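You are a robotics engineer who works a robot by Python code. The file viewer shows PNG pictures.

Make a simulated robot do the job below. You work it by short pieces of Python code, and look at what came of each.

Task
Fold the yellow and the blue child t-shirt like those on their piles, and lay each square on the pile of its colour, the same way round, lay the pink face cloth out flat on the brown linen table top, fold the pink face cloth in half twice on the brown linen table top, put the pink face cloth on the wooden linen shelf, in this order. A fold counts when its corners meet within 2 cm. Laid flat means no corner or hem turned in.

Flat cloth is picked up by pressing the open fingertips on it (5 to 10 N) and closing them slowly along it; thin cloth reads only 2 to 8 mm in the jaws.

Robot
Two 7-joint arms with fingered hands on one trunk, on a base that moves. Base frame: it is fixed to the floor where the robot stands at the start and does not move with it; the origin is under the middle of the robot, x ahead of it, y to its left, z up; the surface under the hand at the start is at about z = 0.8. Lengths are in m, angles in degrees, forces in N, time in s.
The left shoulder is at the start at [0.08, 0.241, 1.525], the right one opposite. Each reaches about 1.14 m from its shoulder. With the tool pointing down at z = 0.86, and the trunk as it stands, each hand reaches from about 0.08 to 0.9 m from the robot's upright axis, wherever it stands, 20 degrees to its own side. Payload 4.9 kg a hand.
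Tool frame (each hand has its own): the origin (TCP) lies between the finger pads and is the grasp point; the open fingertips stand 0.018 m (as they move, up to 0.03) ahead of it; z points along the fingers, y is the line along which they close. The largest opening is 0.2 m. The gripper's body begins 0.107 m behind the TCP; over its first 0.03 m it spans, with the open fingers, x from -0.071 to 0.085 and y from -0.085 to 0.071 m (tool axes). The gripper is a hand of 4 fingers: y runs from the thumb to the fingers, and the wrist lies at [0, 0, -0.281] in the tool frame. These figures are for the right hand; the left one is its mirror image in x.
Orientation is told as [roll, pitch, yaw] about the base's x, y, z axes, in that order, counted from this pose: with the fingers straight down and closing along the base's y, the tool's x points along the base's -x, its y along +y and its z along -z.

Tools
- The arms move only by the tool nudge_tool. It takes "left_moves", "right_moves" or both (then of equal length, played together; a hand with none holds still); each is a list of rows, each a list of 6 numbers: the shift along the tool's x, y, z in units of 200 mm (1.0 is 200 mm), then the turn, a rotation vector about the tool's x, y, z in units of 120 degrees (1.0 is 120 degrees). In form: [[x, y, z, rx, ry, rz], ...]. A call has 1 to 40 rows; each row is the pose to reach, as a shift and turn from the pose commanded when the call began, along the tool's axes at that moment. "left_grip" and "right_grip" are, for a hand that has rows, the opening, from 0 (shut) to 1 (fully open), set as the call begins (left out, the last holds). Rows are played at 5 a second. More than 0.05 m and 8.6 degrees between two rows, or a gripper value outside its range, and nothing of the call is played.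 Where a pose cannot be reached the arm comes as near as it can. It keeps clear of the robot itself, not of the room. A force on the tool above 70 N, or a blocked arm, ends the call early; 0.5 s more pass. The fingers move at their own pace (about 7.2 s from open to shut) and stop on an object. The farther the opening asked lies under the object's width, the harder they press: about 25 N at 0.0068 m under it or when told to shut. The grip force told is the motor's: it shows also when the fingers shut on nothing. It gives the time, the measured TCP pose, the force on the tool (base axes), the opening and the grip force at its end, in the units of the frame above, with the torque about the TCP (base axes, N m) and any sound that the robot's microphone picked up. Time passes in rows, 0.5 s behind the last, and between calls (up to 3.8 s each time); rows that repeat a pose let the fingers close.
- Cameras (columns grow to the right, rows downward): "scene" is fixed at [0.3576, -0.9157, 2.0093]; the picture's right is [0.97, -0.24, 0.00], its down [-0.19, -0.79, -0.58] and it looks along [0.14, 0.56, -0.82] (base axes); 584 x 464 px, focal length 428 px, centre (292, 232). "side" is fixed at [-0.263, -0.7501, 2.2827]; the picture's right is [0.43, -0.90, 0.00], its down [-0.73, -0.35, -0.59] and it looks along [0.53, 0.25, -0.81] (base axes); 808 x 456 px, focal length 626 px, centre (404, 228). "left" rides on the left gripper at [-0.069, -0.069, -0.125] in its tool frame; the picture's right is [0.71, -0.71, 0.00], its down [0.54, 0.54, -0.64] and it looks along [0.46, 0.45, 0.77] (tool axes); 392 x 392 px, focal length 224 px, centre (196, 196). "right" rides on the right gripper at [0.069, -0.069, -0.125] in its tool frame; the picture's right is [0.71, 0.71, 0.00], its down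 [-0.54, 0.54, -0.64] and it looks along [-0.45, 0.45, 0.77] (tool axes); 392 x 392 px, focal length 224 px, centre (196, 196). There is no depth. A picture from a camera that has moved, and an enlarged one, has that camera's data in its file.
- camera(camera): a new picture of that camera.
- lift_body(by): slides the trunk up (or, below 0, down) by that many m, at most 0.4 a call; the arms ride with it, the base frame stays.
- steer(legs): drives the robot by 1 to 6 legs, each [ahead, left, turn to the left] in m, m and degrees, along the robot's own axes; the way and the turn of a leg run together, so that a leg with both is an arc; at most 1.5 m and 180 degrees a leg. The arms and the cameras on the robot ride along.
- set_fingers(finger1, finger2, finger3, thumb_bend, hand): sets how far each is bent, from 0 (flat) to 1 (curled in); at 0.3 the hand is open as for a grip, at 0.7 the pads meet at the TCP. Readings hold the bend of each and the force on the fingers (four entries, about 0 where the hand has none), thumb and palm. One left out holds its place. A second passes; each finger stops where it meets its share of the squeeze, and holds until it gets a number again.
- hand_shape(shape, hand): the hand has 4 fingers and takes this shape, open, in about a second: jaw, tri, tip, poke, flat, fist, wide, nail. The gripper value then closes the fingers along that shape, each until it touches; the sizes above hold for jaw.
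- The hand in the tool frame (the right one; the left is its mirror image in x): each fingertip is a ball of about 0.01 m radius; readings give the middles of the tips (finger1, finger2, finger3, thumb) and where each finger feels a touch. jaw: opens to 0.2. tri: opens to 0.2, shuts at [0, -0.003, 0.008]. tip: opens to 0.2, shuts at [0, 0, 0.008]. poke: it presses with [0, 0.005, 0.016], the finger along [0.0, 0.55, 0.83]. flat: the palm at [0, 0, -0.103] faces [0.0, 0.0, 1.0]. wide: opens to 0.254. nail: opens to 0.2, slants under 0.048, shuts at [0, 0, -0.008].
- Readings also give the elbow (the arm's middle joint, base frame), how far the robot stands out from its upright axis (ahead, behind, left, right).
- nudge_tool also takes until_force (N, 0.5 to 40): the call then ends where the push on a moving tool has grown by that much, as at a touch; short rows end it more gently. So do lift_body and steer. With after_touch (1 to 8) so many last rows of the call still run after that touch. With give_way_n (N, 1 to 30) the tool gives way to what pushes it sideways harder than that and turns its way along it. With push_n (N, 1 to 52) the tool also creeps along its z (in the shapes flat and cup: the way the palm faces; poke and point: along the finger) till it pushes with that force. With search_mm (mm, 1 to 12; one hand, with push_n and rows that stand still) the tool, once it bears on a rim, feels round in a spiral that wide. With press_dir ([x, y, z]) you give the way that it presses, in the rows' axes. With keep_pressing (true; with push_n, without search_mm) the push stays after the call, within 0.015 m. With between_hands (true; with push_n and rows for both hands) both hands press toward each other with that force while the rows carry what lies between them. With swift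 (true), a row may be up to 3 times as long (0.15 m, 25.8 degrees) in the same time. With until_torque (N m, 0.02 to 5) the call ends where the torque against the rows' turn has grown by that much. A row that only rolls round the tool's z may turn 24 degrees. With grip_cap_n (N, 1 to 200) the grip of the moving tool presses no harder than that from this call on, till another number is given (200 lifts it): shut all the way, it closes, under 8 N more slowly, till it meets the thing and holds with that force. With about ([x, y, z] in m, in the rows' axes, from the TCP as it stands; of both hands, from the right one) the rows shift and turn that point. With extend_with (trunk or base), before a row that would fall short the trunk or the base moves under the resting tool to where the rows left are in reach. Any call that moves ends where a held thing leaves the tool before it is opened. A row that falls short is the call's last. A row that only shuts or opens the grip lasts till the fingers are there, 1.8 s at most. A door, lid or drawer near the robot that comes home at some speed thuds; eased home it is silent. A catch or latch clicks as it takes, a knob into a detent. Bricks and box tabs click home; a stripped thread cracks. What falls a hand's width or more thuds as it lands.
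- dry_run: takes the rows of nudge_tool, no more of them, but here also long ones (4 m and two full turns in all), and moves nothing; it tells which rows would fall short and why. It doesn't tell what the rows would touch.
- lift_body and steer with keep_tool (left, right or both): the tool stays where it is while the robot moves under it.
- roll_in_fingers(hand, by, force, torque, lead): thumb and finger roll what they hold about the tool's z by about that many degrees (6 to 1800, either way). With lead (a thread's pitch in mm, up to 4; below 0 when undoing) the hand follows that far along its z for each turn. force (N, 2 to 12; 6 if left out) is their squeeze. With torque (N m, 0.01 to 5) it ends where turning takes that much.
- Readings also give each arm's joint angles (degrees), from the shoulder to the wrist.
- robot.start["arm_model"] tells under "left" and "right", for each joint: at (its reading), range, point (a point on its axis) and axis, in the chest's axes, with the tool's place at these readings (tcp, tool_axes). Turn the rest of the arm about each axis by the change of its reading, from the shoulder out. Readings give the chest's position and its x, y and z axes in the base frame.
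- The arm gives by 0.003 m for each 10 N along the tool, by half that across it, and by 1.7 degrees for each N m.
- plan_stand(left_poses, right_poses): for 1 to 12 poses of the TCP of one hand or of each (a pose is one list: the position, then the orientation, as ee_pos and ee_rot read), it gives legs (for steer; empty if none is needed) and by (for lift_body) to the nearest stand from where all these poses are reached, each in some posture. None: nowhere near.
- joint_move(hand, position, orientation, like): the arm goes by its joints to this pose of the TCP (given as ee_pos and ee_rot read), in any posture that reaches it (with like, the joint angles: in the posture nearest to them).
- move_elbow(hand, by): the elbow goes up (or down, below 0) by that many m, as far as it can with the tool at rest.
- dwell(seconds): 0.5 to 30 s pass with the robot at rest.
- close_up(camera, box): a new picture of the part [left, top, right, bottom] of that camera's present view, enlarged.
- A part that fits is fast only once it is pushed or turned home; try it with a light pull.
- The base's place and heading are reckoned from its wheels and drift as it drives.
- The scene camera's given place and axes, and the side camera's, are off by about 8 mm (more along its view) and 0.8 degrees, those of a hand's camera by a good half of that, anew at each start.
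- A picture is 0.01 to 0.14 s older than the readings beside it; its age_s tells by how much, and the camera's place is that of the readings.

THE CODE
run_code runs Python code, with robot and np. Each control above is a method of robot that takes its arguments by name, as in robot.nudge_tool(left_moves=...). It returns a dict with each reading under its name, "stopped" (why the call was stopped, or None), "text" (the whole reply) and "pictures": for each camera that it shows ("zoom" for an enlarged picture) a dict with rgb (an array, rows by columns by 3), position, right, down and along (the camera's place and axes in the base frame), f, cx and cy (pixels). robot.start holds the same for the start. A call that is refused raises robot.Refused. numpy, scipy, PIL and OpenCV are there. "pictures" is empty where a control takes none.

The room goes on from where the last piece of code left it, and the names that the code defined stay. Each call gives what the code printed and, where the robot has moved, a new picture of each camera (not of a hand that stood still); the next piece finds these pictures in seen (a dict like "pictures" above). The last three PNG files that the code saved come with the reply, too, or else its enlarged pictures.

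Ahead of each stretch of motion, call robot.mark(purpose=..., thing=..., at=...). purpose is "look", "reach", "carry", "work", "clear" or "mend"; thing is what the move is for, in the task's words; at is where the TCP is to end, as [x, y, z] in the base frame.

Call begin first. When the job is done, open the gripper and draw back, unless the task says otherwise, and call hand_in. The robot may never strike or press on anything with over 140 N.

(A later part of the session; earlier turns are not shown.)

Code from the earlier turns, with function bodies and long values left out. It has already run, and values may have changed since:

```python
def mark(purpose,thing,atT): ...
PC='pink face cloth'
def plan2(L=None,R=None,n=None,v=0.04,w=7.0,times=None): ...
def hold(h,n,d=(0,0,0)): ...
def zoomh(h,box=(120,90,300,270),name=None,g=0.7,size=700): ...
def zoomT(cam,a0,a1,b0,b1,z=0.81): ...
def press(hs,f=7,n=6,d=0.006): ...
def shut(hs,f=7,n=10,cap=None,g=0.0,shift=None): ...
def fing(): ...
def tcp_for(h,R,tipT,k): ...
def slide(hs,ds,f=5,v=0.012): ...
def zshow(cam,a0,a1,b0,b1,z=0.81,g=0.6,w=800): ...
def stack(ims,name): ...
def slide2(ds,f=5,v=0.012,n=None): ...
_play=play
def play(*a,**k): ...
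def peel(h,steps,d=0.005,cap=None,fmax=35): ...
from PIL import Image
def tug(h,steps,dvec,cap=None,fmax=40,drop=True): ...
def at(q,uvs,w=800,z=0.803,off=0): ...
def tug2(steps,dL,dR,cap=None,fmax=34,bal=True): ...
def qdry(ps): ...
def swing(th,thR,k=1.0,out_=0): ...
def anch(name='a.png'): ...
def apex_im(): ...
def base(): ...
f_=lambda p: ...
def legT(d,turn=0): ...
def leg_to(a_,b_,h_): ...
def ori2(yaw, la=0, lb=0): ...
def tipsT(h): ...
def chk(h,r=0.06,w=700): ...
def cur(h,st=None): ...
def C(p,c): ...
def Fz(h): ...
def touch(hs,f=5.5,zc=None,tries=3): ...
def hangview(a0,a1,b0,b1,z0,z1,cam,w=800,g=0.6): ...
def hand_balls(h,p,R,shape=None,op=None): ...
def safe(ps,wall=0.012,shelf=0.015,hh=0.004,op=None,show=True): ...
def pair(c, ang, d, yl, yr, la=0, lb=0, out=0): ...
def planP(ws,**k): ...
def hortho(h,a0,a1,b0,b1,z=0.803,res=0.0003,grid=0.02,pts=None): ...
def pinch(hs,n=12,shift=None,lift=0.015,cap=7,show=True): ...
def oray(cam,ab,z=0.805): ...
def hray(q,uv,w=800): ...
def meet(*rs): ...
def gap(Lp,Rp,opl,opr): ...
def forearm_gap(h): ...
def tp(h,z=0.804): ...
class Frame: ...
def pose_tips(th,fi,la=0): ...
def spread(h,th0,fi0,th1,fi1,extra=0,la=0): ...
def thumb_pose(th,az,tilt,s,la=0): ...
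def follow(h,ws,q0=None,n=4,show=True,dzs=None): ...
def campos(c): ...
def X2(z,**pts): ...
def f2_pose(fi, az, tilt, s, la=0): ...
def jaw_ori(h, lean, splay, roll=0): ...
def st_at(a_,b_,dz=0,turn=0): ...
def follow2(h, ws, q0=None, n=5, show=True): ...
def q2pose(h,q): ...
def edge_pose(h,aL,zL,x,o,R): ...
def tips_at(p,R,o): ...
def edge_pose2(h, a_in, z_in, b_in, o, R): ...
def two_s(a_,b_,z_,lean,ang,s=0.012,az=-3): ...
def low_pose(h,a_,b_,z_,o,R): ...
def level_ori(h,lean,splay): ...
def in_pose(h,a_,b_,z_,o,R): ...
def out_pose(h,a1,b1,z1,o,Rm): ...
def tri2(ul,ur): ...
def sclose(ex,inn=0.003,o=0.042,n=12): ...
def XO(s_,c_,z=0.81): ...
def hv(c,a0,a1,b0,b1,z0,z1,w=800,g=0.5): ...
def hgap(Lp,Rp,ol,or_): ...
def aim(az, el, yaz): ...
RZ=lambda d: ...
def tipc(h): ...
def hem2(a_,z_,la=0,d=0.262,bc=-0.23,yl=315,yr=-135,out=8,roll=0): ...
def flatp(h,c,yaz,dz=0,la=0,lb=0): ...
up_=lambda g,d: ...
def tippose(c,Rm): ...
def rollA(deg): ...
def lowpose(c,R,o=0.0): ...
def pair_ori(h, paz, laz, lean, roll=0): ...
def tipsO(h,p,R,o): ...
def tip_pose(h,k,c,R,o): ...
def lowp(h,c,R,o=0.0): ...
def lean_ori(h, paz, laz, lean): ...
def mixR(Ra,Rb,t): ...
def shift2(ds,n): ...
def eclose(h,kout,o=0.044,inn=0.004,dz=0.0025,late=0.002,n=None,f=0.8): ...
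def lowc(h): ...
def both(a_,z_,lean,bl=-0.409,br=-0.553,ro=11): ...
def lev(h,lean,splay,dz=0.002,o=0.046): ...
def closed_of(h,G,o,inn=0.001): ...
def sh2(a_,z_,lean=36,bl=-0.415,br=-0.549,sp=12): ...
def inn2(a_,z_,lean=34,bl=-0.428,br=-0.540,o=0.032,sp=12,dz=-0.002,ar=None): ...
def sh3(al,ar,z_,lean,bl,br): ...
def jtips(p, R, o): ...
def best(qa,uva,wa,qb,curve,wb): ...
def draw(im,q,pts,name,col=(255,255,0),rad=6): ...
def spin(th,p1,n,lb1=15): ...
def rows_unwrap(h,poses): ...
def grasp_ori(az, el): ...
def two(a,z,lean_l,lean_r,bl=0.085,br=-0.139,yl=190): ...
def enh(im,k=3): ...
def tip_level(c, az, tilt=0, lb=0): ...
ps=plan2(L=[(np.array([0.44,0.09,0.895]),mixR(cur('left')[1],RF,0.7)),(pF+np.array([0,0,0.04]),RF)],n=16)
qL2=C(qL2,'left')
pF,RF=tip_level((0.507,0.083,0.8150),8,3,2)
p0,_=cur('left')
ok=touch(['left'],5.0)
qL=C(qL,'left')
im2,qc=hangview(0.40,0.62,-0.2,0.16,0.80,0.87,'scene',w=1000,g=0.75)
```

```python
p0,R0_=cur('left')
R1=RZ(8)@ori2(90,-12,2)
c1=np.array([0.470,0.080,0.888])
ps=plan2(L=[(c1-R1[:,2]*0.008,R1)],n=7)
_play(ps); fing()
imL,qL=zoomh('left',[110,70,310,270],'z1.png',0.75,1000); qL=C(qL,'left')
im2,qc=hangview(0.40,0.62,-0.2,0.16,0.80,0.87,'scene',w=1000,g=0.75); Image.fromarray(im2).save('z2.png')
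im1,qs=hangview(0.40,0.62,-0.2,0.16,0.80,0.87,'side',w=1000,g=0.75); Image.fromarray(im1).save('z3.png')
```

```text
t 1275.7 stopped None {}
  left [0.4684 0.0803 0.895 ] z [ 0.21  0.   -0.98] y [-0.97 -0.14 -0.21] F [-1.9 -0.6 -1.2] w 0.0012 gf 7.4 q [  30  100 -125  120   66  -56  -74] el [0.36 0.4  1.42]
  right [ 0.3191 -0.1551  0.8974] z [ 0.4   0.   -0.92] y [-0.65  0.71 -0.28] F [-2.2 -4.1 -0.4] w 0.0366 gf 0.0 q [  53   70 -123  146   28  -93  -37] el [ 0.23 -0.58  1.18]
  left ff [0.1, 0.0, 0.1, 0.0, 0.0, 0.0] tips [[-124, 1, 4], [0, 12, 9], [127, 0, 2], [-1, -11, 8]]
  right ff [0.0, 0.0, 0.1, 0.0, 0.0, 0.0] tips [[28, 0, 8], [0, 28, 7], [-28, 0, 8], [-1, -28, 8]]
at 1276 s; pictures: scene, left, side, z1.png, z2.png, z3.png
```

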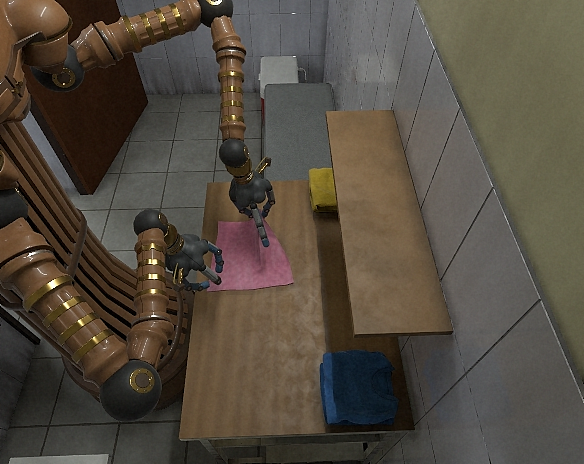

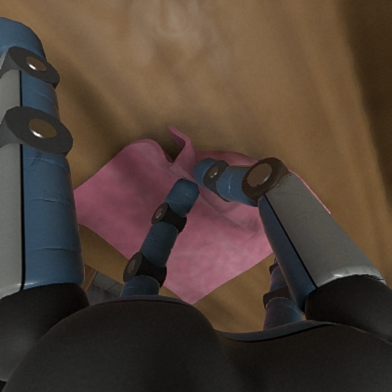

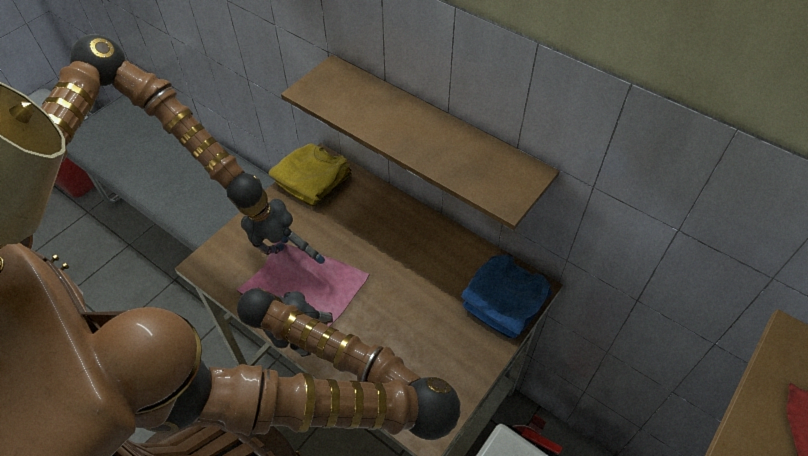

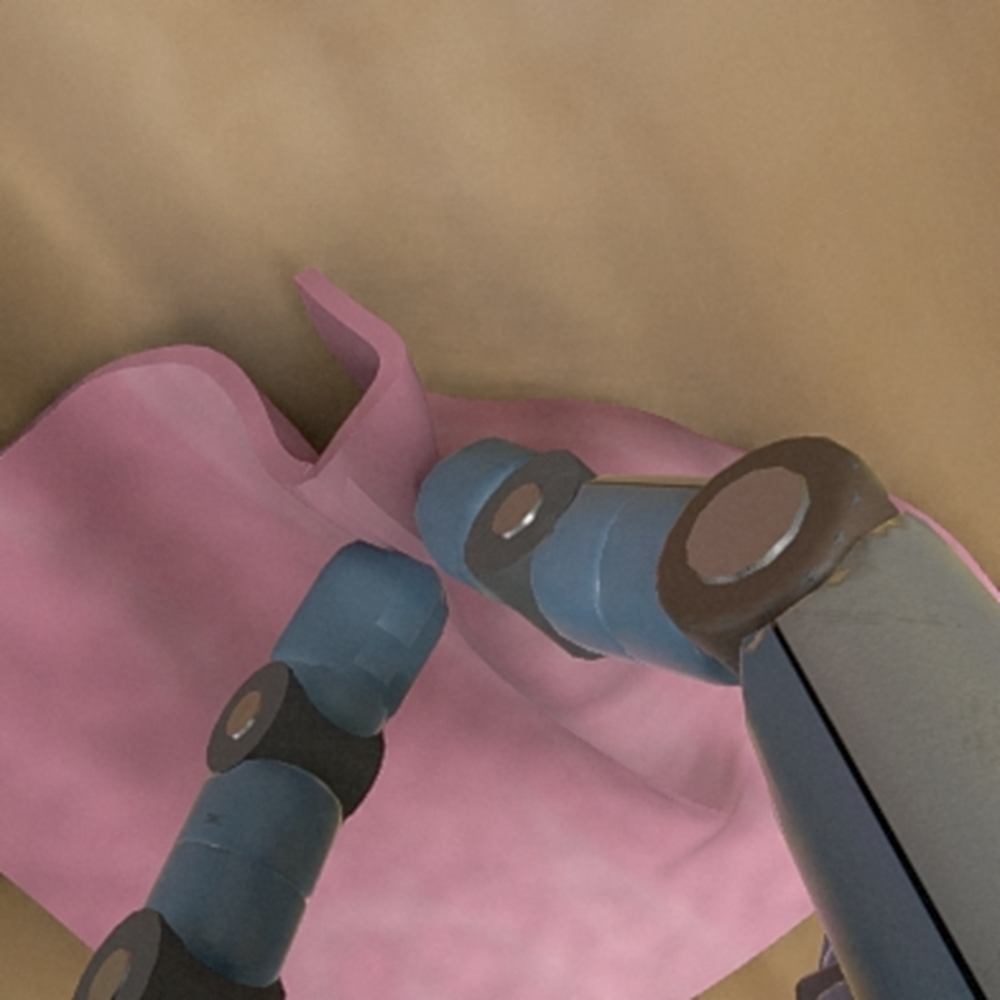

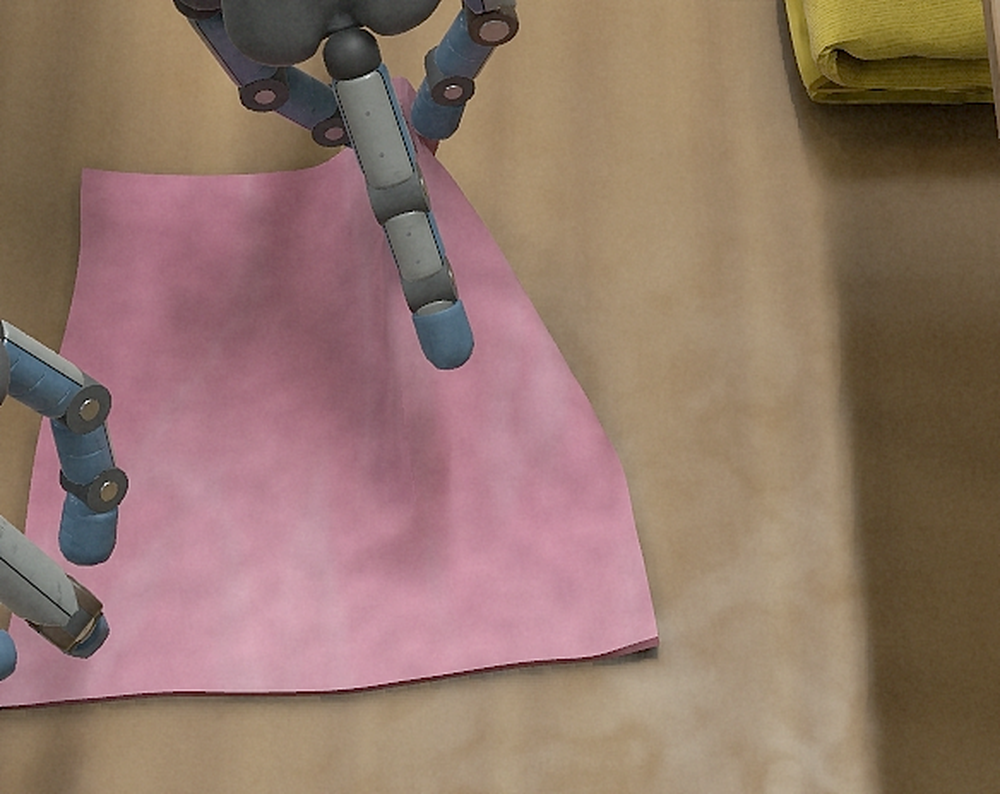

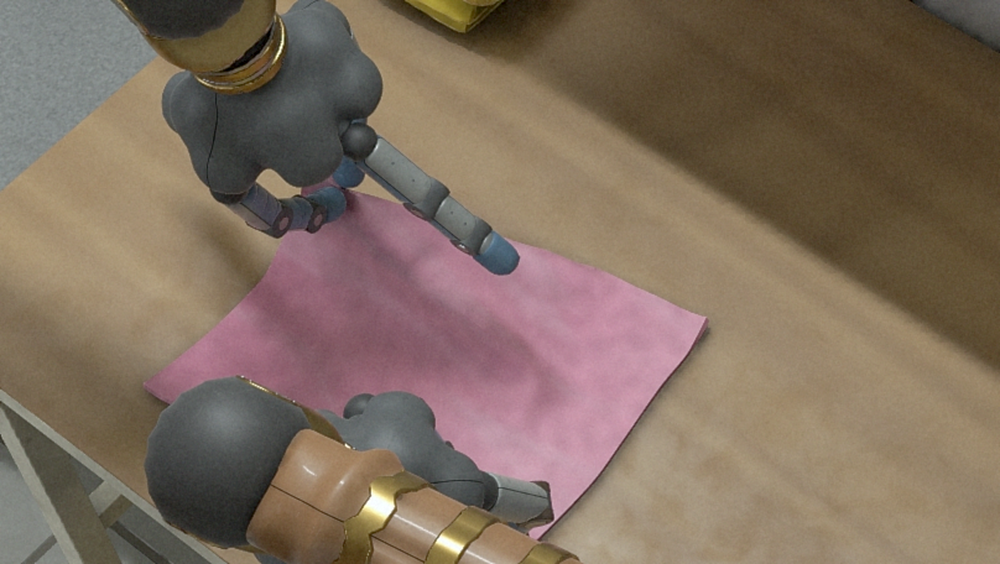

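```python
RRf=lean_ori('right',90,-90,22)
c1=np.array([0.490,0.072,0.935]); R1=RZ(8)@ori2(90,-18,4)
ps=plan2(L=[(c1-R1[:,2]*0.008,R1)],R=[(np.array([0.44,-0.19,0.92]),mixR(cur('right')[1],RRf,0.6)),(np.array([0.572,-0.185,0.895]),RRf)],n=14)
safe(ps); mark('mend',PC,ps['left'][-1][0]); _play(ps,rg_=0.044/0.2); fing()
imL,qL=zoomh('left',[110,70,340,300],'z1.png',0.75,1000); qL=C(qL,'left')
imR,qR=zoomh('right',[110,100,330,320],'z2.png',0.75,1000); qR=C(qR,'right')
im1,qs=hangview(0.40,0.62,-0.2,0.16,0.80,0.87,'side',w=1000,g=0.75); Image.fromarray(im1).save('z3.png')
```

```text
left 14 rows; wall gap 0.323 shelf gap 0.172 zmin 0.877
right 14 rows; wall gap 0.233 shelf gap 0.062 zmin 0.870
hand-hand gap 0.058
t 1279.9 stopped None {}
  left [0.4876 0.0729 0.9433] z [ 0.32 -0.03 -0.95] y [-0.94 -0.15 -0.31] F [-2.3 -0.9 -2.6] w 0.0012 gf 6.8 q [  32  103 -121  124   62  -57  -70] el [0.35 0.41 1.44]
  right [ 0.5721 -0.1847  0.8943] z [-0.    0.37 -0.93] y [-0.71  0.66  0.26] F [-2.5 -0.6  1.5] w 0.0442 gf 0.0 q [ 50  73 -99  96  88 -67 -92] el [ 0.26 -0.58  1.22]
  left ff [0.0, 0.0, 0.0, 0.0, 0.0, 0.0] tips [[-124, 1, 4], [0, 12, 9], [127, 0, 2], [-1, -11, 8]]
  right ff [0.0, 0.0, 0.1, 0.0, 0.0, 0.0] tips [[32, -1, 8], [0, 31, 8], [-32, 1, 8], [-1, -31, 8]]
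at 1280 s; pictures: scene, right, left, side, z1.png, z2.png, z3.png
```

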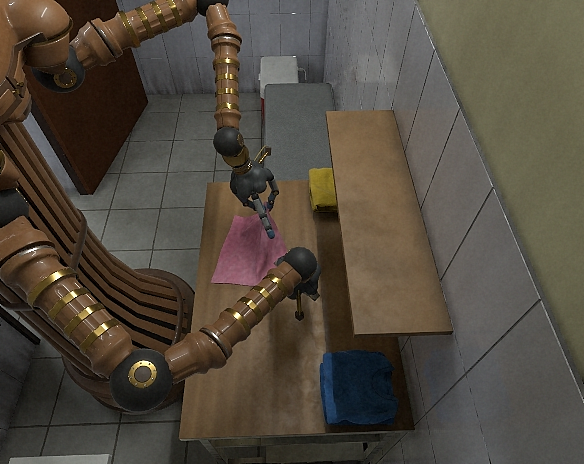

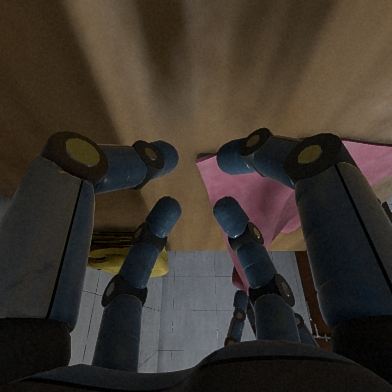

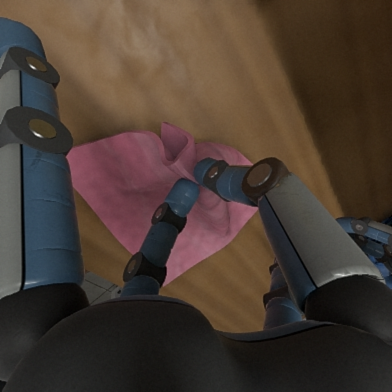

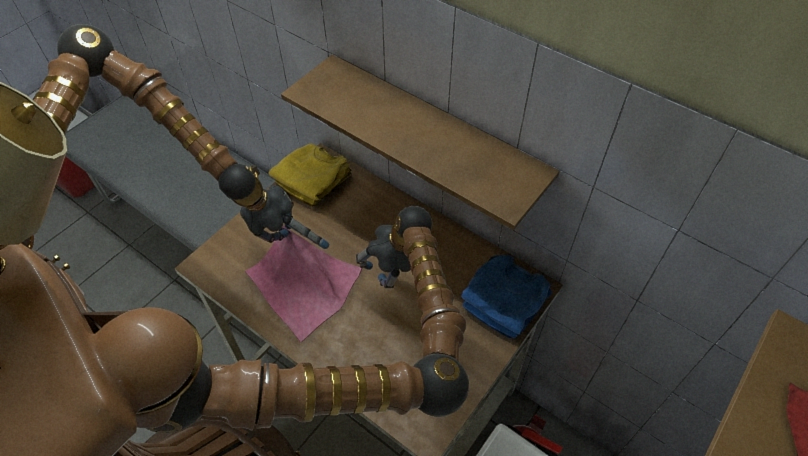

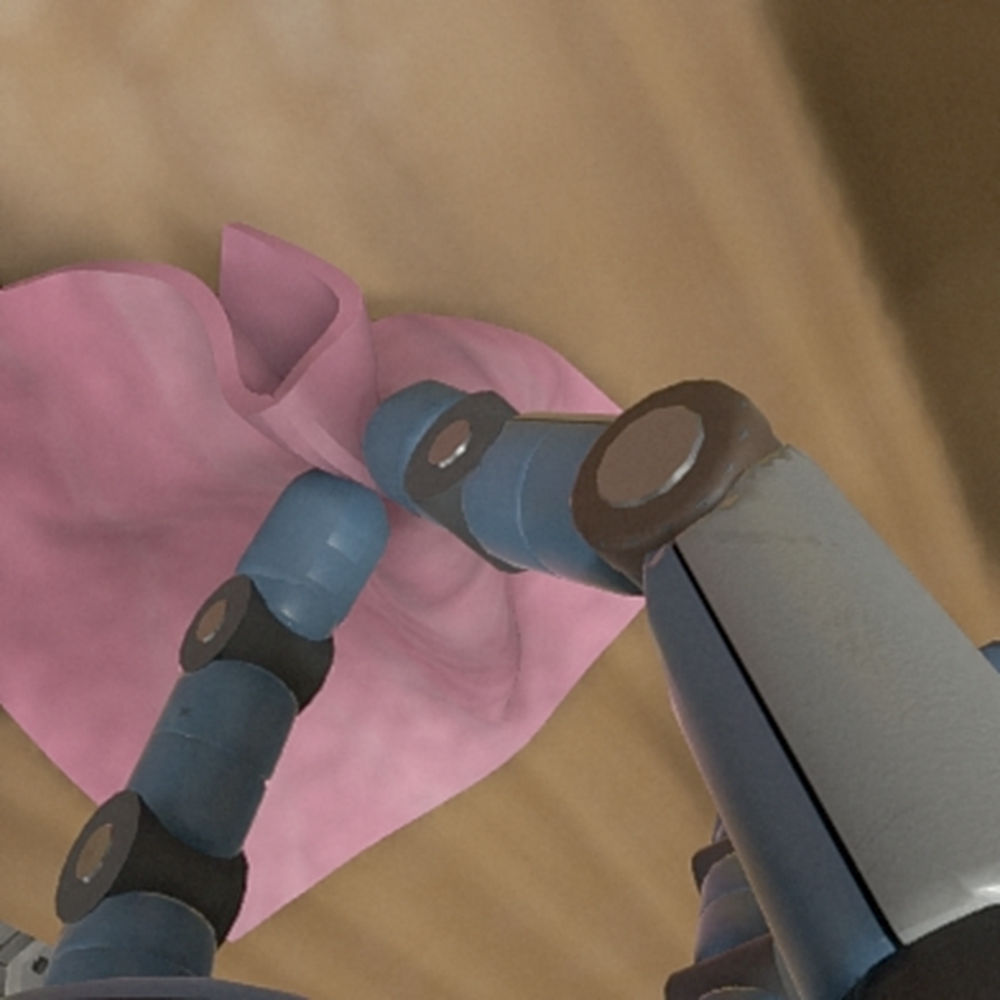

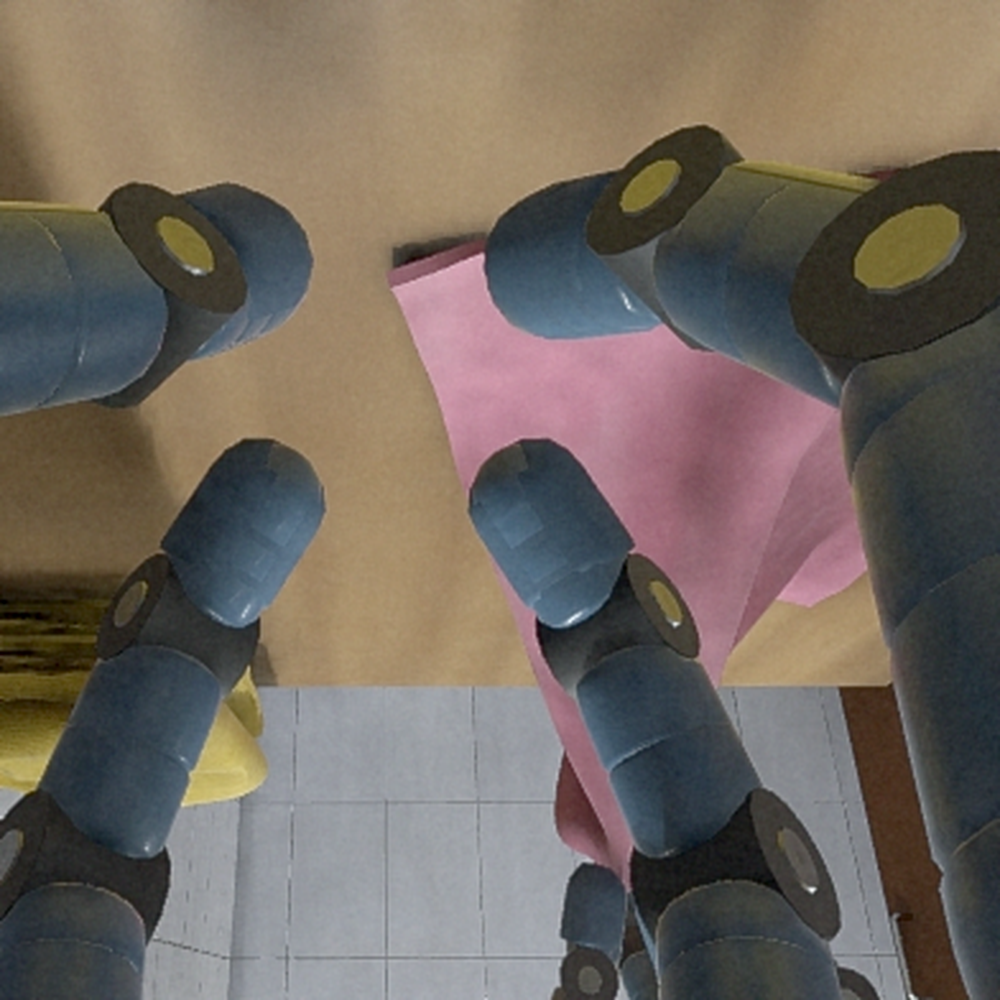

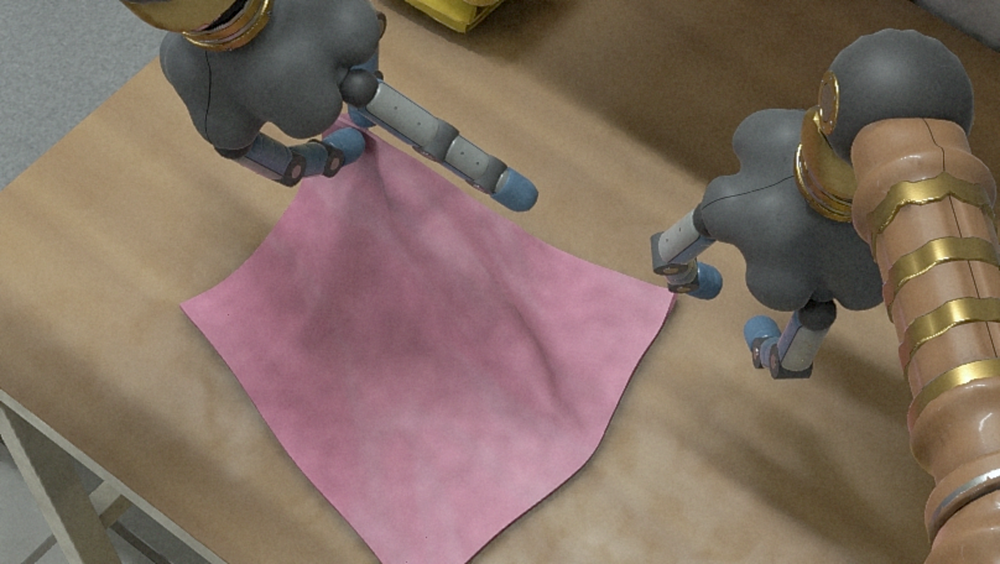

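```python
imR,qR=zoomh('right',[185,150,251,216],'z1.png',0.7,900); qR=C(qR,'right')
imR2,qR2=zoomh('right',[205,235,271,301],'z2.png',0.7,900); qR2=C(qR2,'right')
imL,qL=zoomh('left',[150,110,260,200],'z3.png',0.7,1100); qL=C(qL,'left')
print(at(qs,[(675,293),(182,305),(590,460),(545,241)],1000,0.803))
```

```text
[[ 0.5779 -0.1042  0.803 ]
 [ 0.3737  0.1496  0.803 ]
 [ 0.4487 -0.1417  0.803 ]
 [ 0.557  -0.0081  0.803 ]]
at 1280 s; pictures: z1.png, z2.png, z3.png
```

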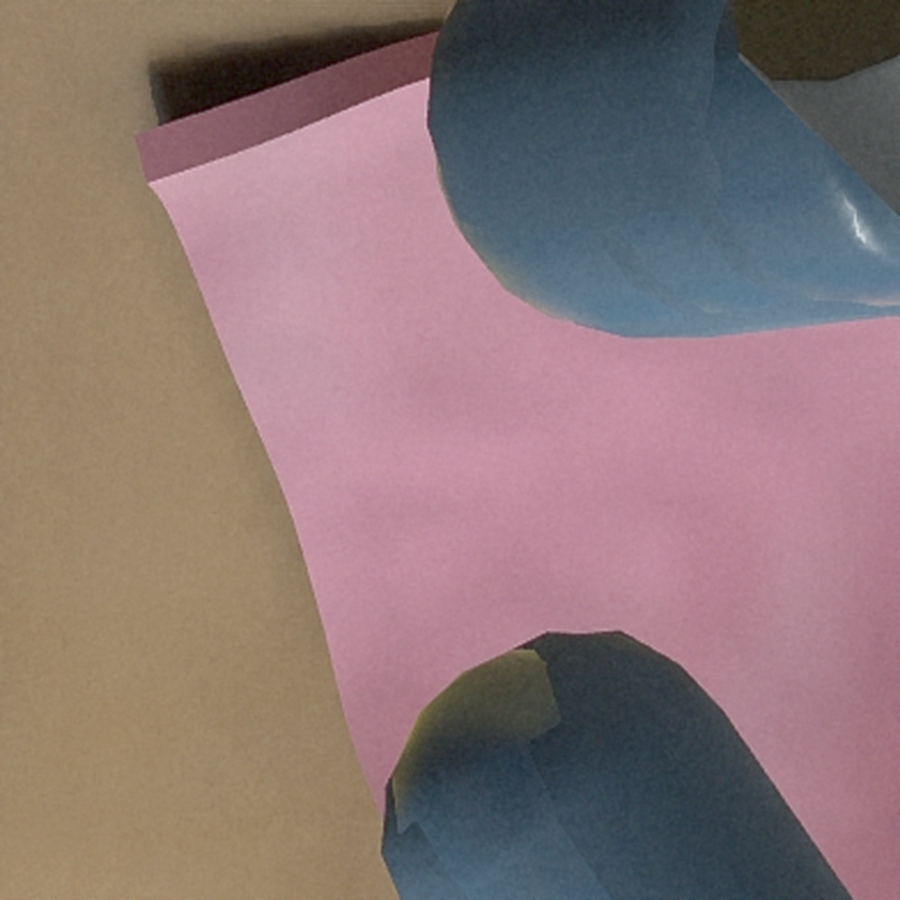

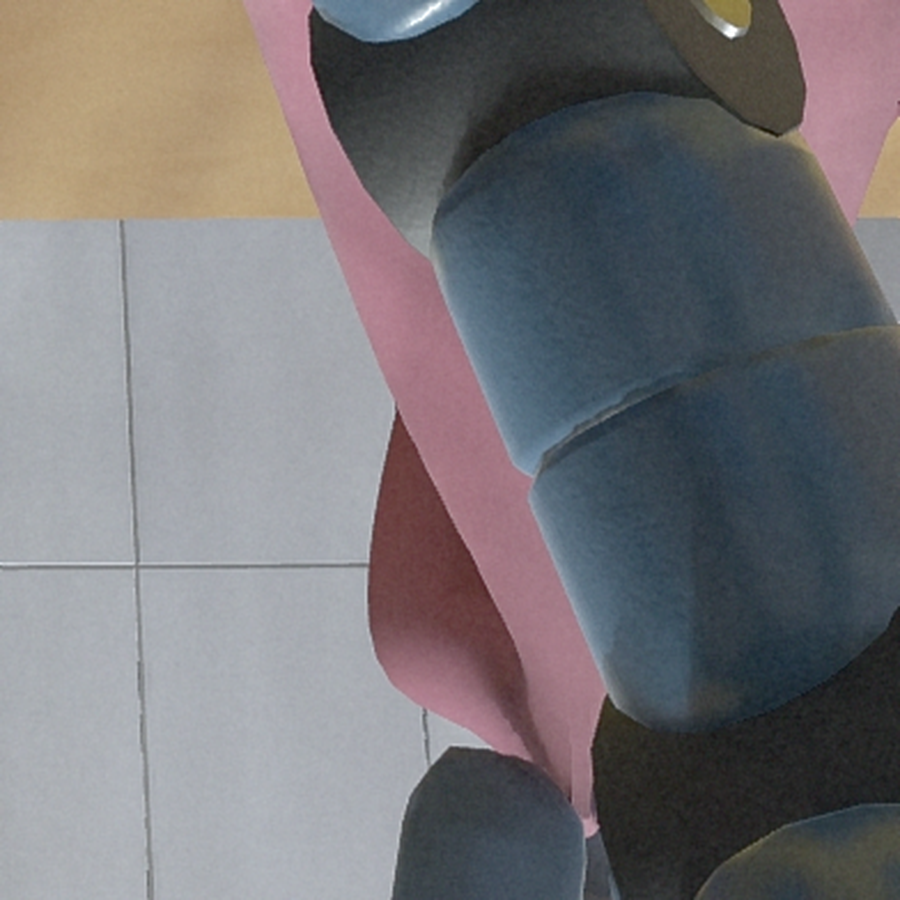

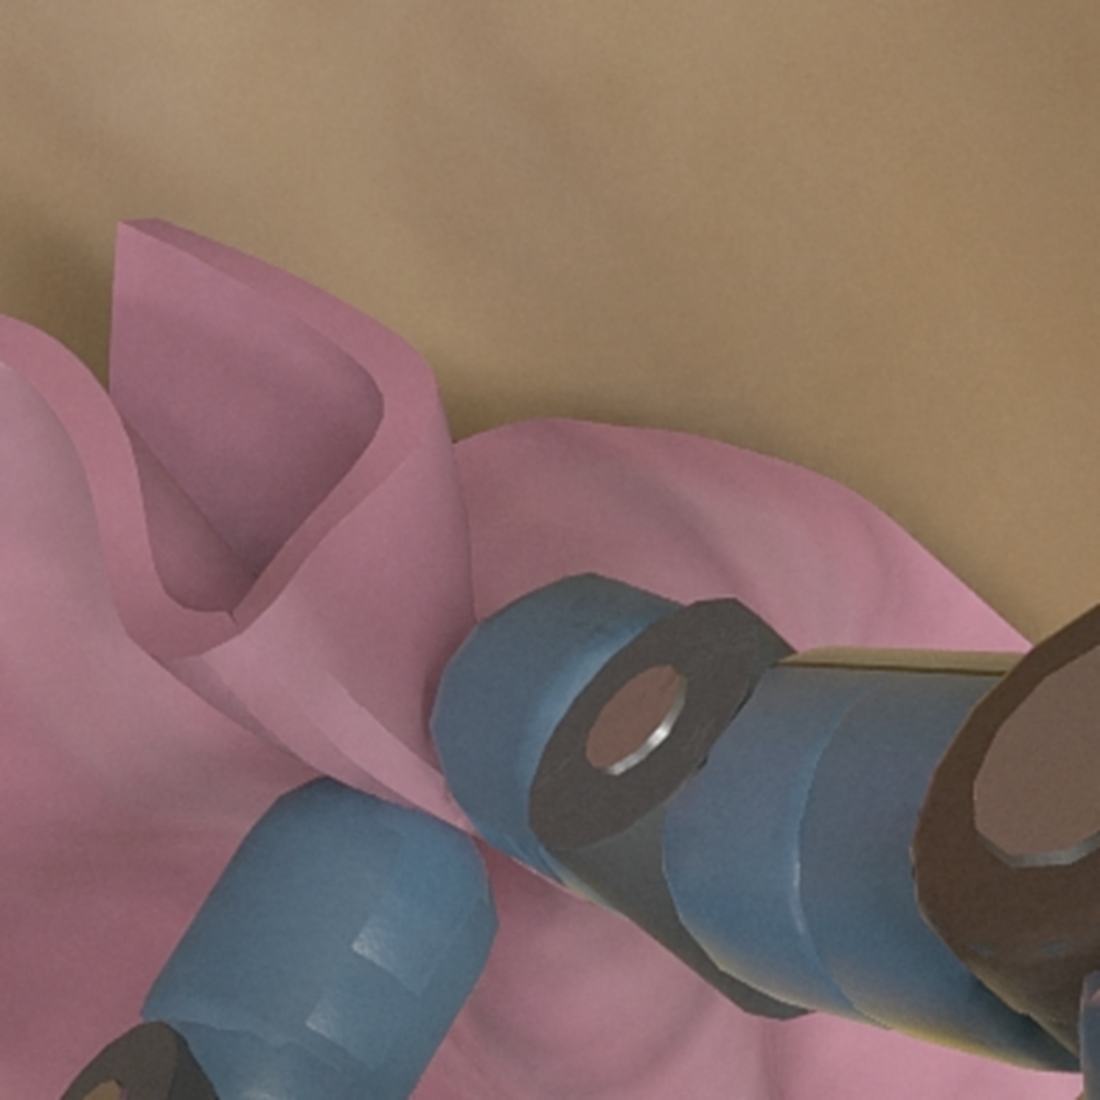

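```python
c1=np.array([0.507,0.086,0.866]); R1=RZ(8)@ori2(90,-36,2)
ps=plan2(L=[(c1-R1[:,2]*0.008,R1)],n=9)
safe(ps); mark('mend',PC,ps['left'][-1][0]); _play(ps); 
imL,qL=zoomh('left',[110,70,340,300],'z1.png',0.75,800); qL=C(qL,'left')
im1,qs=hangview(0.28,0.62,-0.2,0.16,0.80,0.87,'side',w=1000,g=0.75); Image.fromarray(im1).save('z3.png')
```

```text
left 9 rows; wall gap 0.324 shelf gap 0.176 zmin 0.845
hand-hand gap 0.058
t 1282.5 stopped None {}
  left [0.5026 0.0853 0.8721] z [ 0.59  0.05 -0.81] y [-0.8  -0.12 -0.59] F [-0.1 -0.8  0.2] w 0.0014 gf 7.1 q [  28   92 -131  124   29  -72  -52] el [0.37 0.39 1.35]
  right [ 0.5721 -0.1844  0.8944] z [-0.    0.37 -0.93] y [-0.71  0.66  0.26] F [-2.3 -0.6  1.3] w 0.0442 gf 0.0 q [ 50  73 -99  96  88 -67 -92] el [ 0.26 -0.58  1.22]
at 1283 s; pictures: scene, left, side, z1.png, z3.png
```

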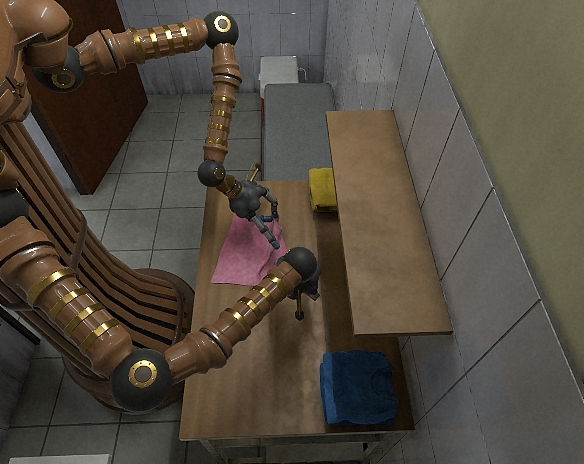

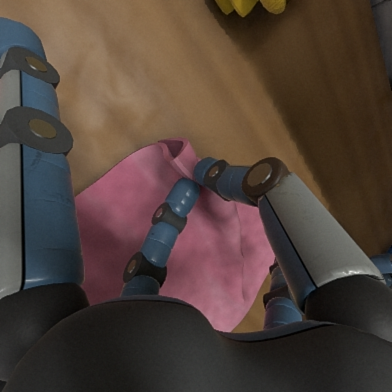

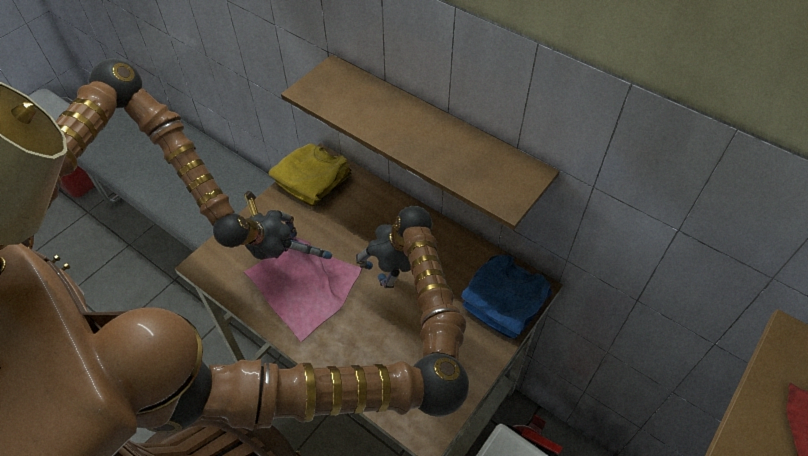

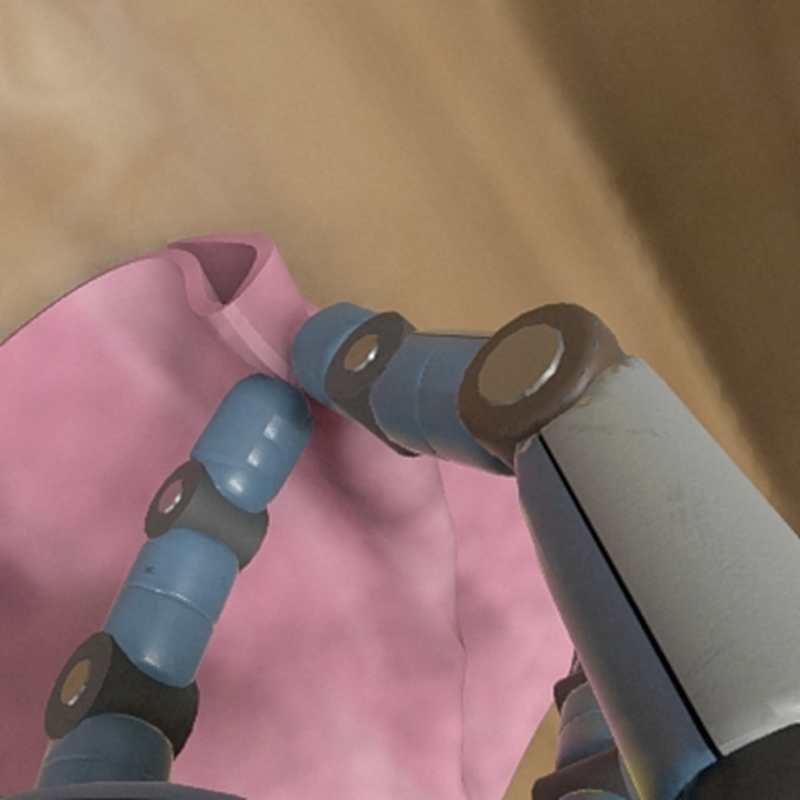

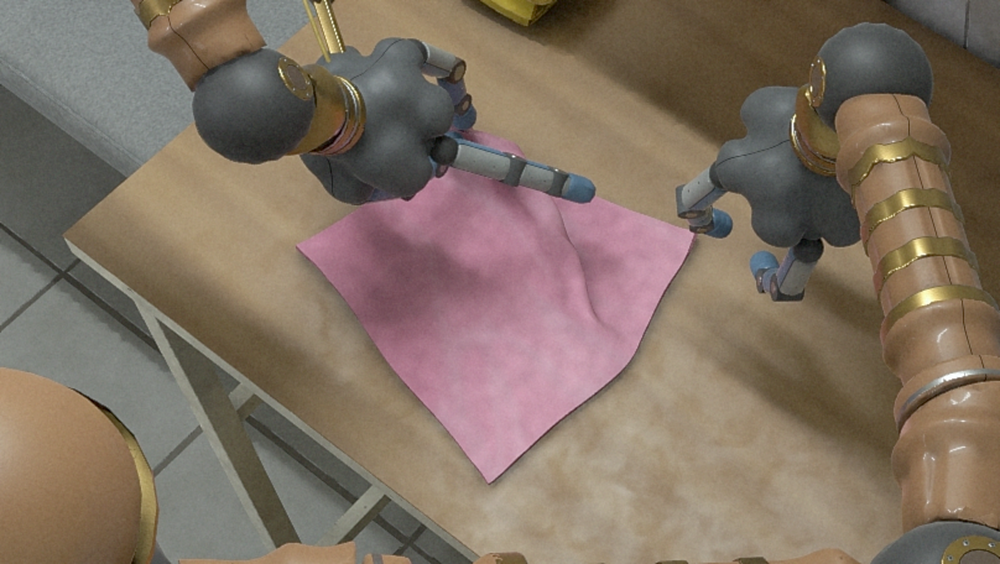

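```python
p0,R0_=cur('left')
ps={'left':[(p0+np.array([0.012,0.008,0.003])*t,R0_) for t in(0.4,0.8,1,1,1,1,1)]}
_play(ps,lg=0.034/0.2,check=False); fing()
imL,qL=zoomh('left',[90,50,340,300],'z1.png',0.75,900); qL=C(qL,'left')
im1,qs=hangview(0.28,0.62,-0.2,0.16,0.80,0.87,'side',w=1000,g=0.75); Image.fromarray(im1).save('z3.png')
im2,qc=hangview(0.28,0.62,-0.2,0.16,0.80,0.87,'scene',w=1000,g=0.75); Image.fromarray(im2).save('z2.png')
```

```text
t 1284.3 stopped None {}
  left [0.5142 0.0933 0.8752] z [ 0.59  0.05 -0.81] y [-0.8  -0.12 -0.59] F [-1.5 -0.7 -1.8] w 0.0338 gf 0.1 q [  28   94 -132  123   30  -70  -53] el [0.37 0.39 1.36]
  right [ 0.5721 -0.1843  0.8944] z [-0.    0.37 -0.93] y [-0.71  0.66  0.26] F [-2.  -0.5  2.1] w 0.0442 gf 0.0 q [ 50  73 -99  96  88 -67 -92] el [ 0.26 -0.58  1.22]
  left ff [0.1, 0.0, 0.0, 0.0, 0.0, 0.1] tips [[-146, 0, -13], [0, 26, 8], [145, 0, -13], [-1, -26, 8]]
  right ff [0.0, 0.1, 0.1, 0.0, 0.1, 0.0] tips [[32, -1, 8], [0, 31, 8], [-32, 1, 8], [-1, -31, 8]]
at 1284 s; pictures: scene, left, side, z1.png, z3.png, z2.png
```

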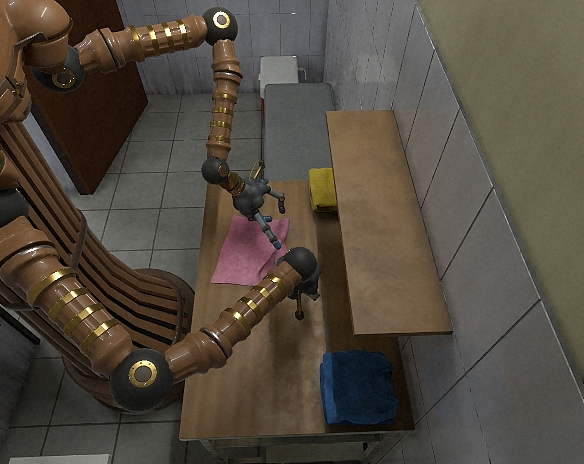

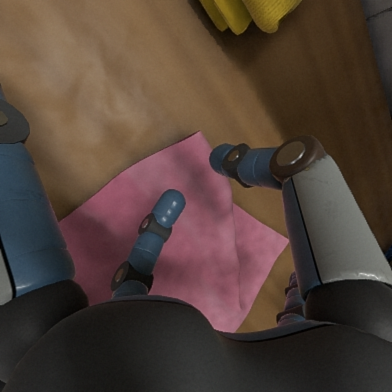

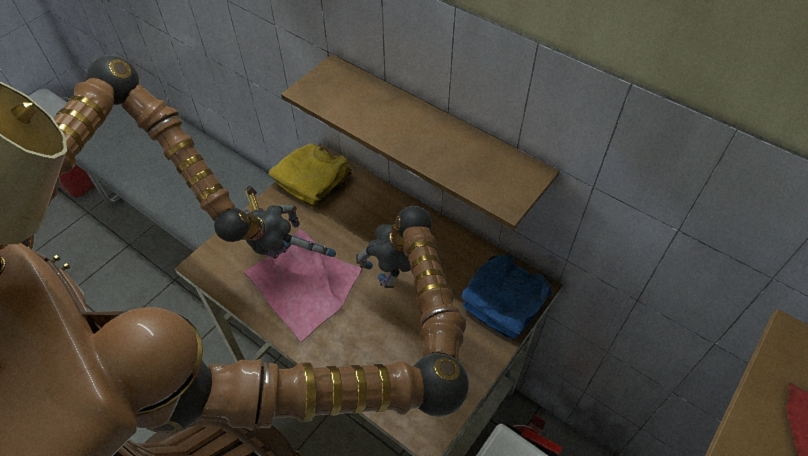

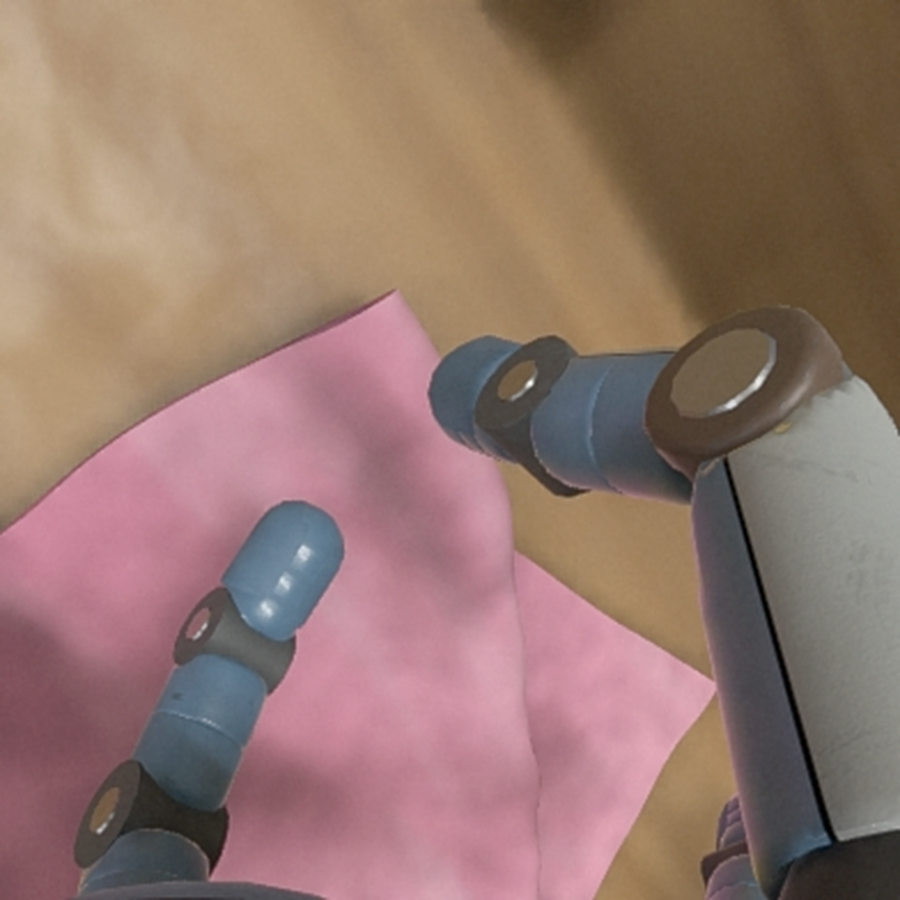

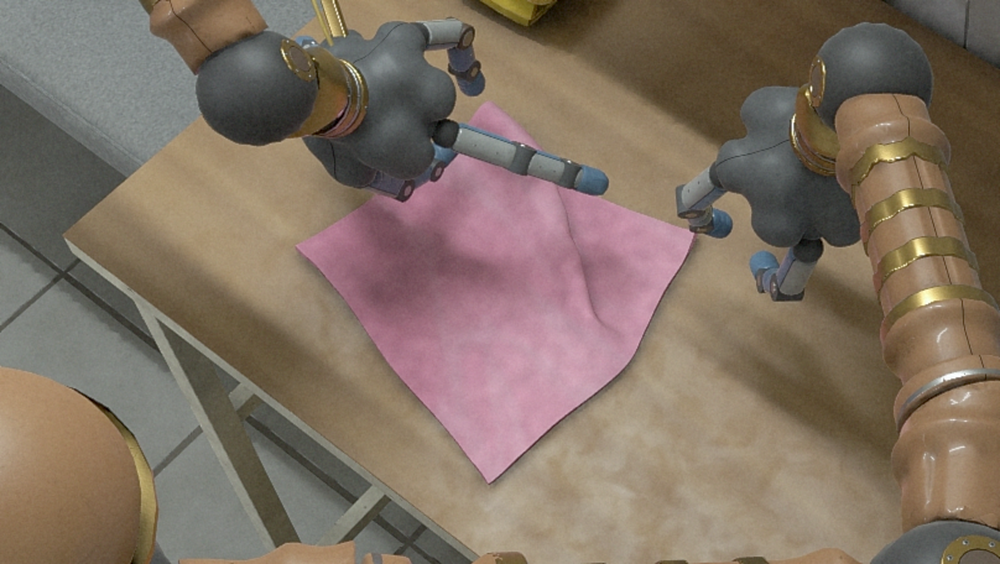

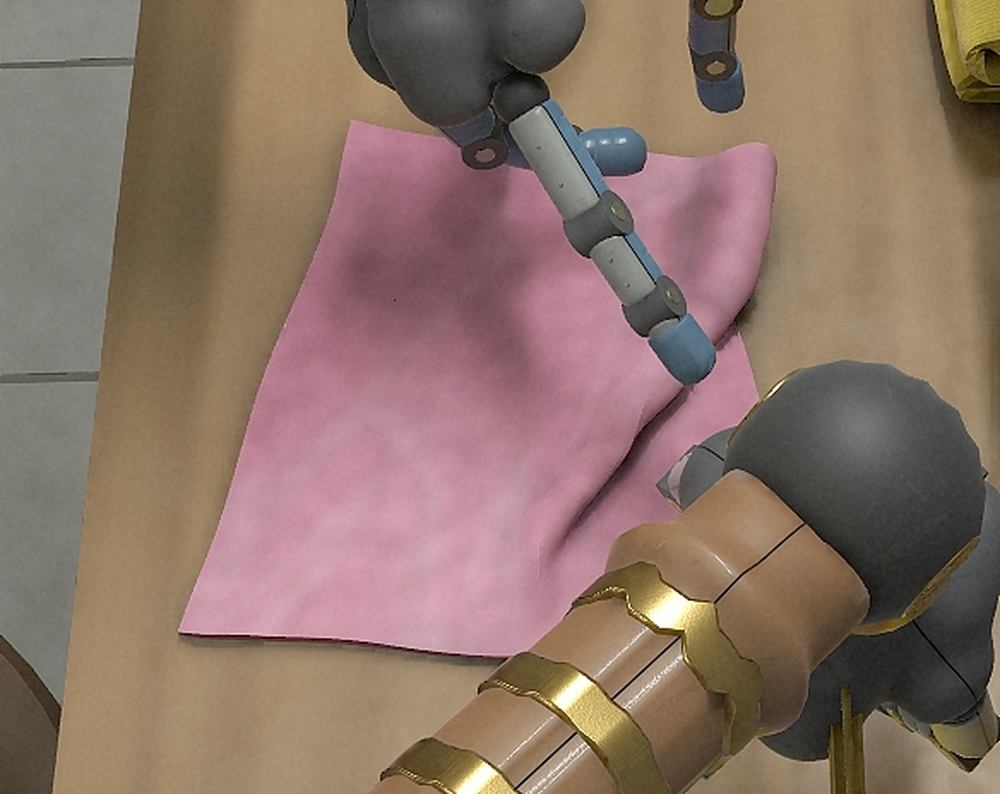

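```python
NL=at(qc,[(351,121)],1000,0.803)[0]; NR=at(qc,[(179,631)],1000,0.803)[0]
print(NL,at(qs,[(297,246)],1000,0.803),NR,at(qs,[(489,483)],1000,0.803),np.linalg.norm(NL-NR))
print('left hem',at(qc,[(435,128)],1000,0.803),at(qs,[(360,207)],1000,0.803),'near hem',at(qc,[(325,225),(262,380),(215,545)],1000,0.803),'right hem',at(qc,[(280,633),(380,645)],1000,0.803))
```

```text
[0.3658 0.1512 0.803 ] [[0.3688 0.1511 0.803 ]] [ 0.3063 -0.1238  0.803 ] [[ 0.3074 -0.1237  0.803 ]] 0.2813631994415759
left hem [[0.4057 0.1458 0.803 ]] [[0.428 0.137 0.803]] near hem [[ 0.3567  0.0898  0.803 ]
 [ 0.3332  0.0038  0.803 ]
 [ 0.3184 -0.0817  0.803 ]] right hem [[ 0.349  -0.1261  0.803 ]
 [ 0.3915 -0.1333  0.803 ]]
at 1284 s; pictures: none, as the robot has not moved
```

```python
def U(az): return np.array([np.cos(np.radians(az)),np.sin(np.radians(az)),0])
def pairpose(ks,c,R,o): return (np.array(c,float)-tips_at(np.zeros(3),R,o)[list(ks)].mean(0),R)
def gclose(h,ks,o,dz=0.0,late=0.003,n=None,shift=(0,0,0)):
    p,Rm=cur(h); d=tips_at(p,Rm,o)[list(ks)].mean(0)-tips_at(p,Rm,0.004)[list(ks)].mean(0)+np.array(shift,float); d[2]+=dz
    m=o/0.0060; n=n or int(m+5)
    return [(p+d*min(1,(k+1)/m)+np.array([0,0,late])*max(0,min(1,(k-m+1.5)/3)),Rm) for k in range(n)]
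NL=np.array([0.367,0.151,0]); NR=np.array([0.307,-0.124,0])
cLz=NL+U(-11)*0.033+U(-101)*0.017+[0,0,0.8135]
cRz=NR+U(-6)*0.033+U(84)*0.016+[0,0,0.8130]
pLz,RLz=tip_level(cLz,-11,0,2)
RRz=RZ(-8)@lean_ori('right',90,-90,20); oR=0.058
pRz,_=pairpose((0,3),cRz,RRz,oR)
print(tips_at(pLz,RLz,0.034)[[1,3]].round(4),tips_at(pRz,RRz,oR).round(4))
up=np.array([0,0,0.035])
ps=plan2(L=[(np.array([0.45,0.115,0.885]),mixR(cur('left')[1],RLz,0.6)),(pLz+up,RLz)],R=[(np.array([0.43,-0.14,0.90]),mixR(cur('right')[1],RRz,0.6)),(pRz+up,RRz)],n=12)
safe(ps,op=0.058); mark('mend',PC,pRz); _play(ps,rg_=oR/0.2); fing()
imL,qL=zoomh('left',[110,90,290,270],None,0.75,800); qL=C(qL,'left')
imR,qR=zoomh('right',[110,90,290,270],None,0.75,800); qR=C(qR,'right')
tl=tips_at(pLz,RLz,0.034)[[1,3]]; tl[:,2]=0.803; tr=tips_at(pRz,RRz,oR)[[0,3]]; tr[:,2]=0.803
draw(imL,qL,tl,'z1.png'); draw(imR,qR,tr,'z2.png')
```

```text
[[0.3696 0.1332 0.8135]
 [0.4227 0.1229 0.8135]] [[ 0.3142 -0.1077  0.813 ]
 [ 0.3214 -0.0564  0.8319]
 [ 0.376  -0.0641  0.8319]
 [ 0.3688 -0.1154  0.813 ]]
left 12 rows; wall gap 0.307 shelf gap 0.215 zmin 0.839
right 12 rows; wall gap 0.244 shelf gap 0.075 zmin 0.838
hand-hand gap 0.030
t 1287.3 stopped None {}
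  left [0.3958 0.1282 0.8566] z [-0.01 -0.03 -1.  ] y [-0.98  0.19  0.  ] F [-1.5  0.7 -1.1] w 0.0338 gf 0.1 q [  35  100 -130  121   76  -49 -103] el [0.34 0.43 1.41]
  right [ 0.345  -0.0885  0.8654] z [ 0.05  0.34 -0.94] y [-0.61  0.75  0.24] F [-1.4  0.5  0. ] w 0.0578 gf 0.1 q [  58   67 -114  130   58  -68  -49] el [ 0.21 -0.6   1.17]
  left ff [0.0, 0.0, 0.1, 0.1, 0.1, 0.1] tips [[-146, 0, -13], [0, 26, 8], [145, 0, -13], [-1, -26, 8]]
  right ff [0.1, 0.0, 0.0, 0.0, 0.0, 0.0] tips [[38, 0, 7], [1, 38, 7], [-38, 0, 8], [0, -39, 8]]
at 1287 s; pictures: scene, right, left, side, z1.png, z2.png
```

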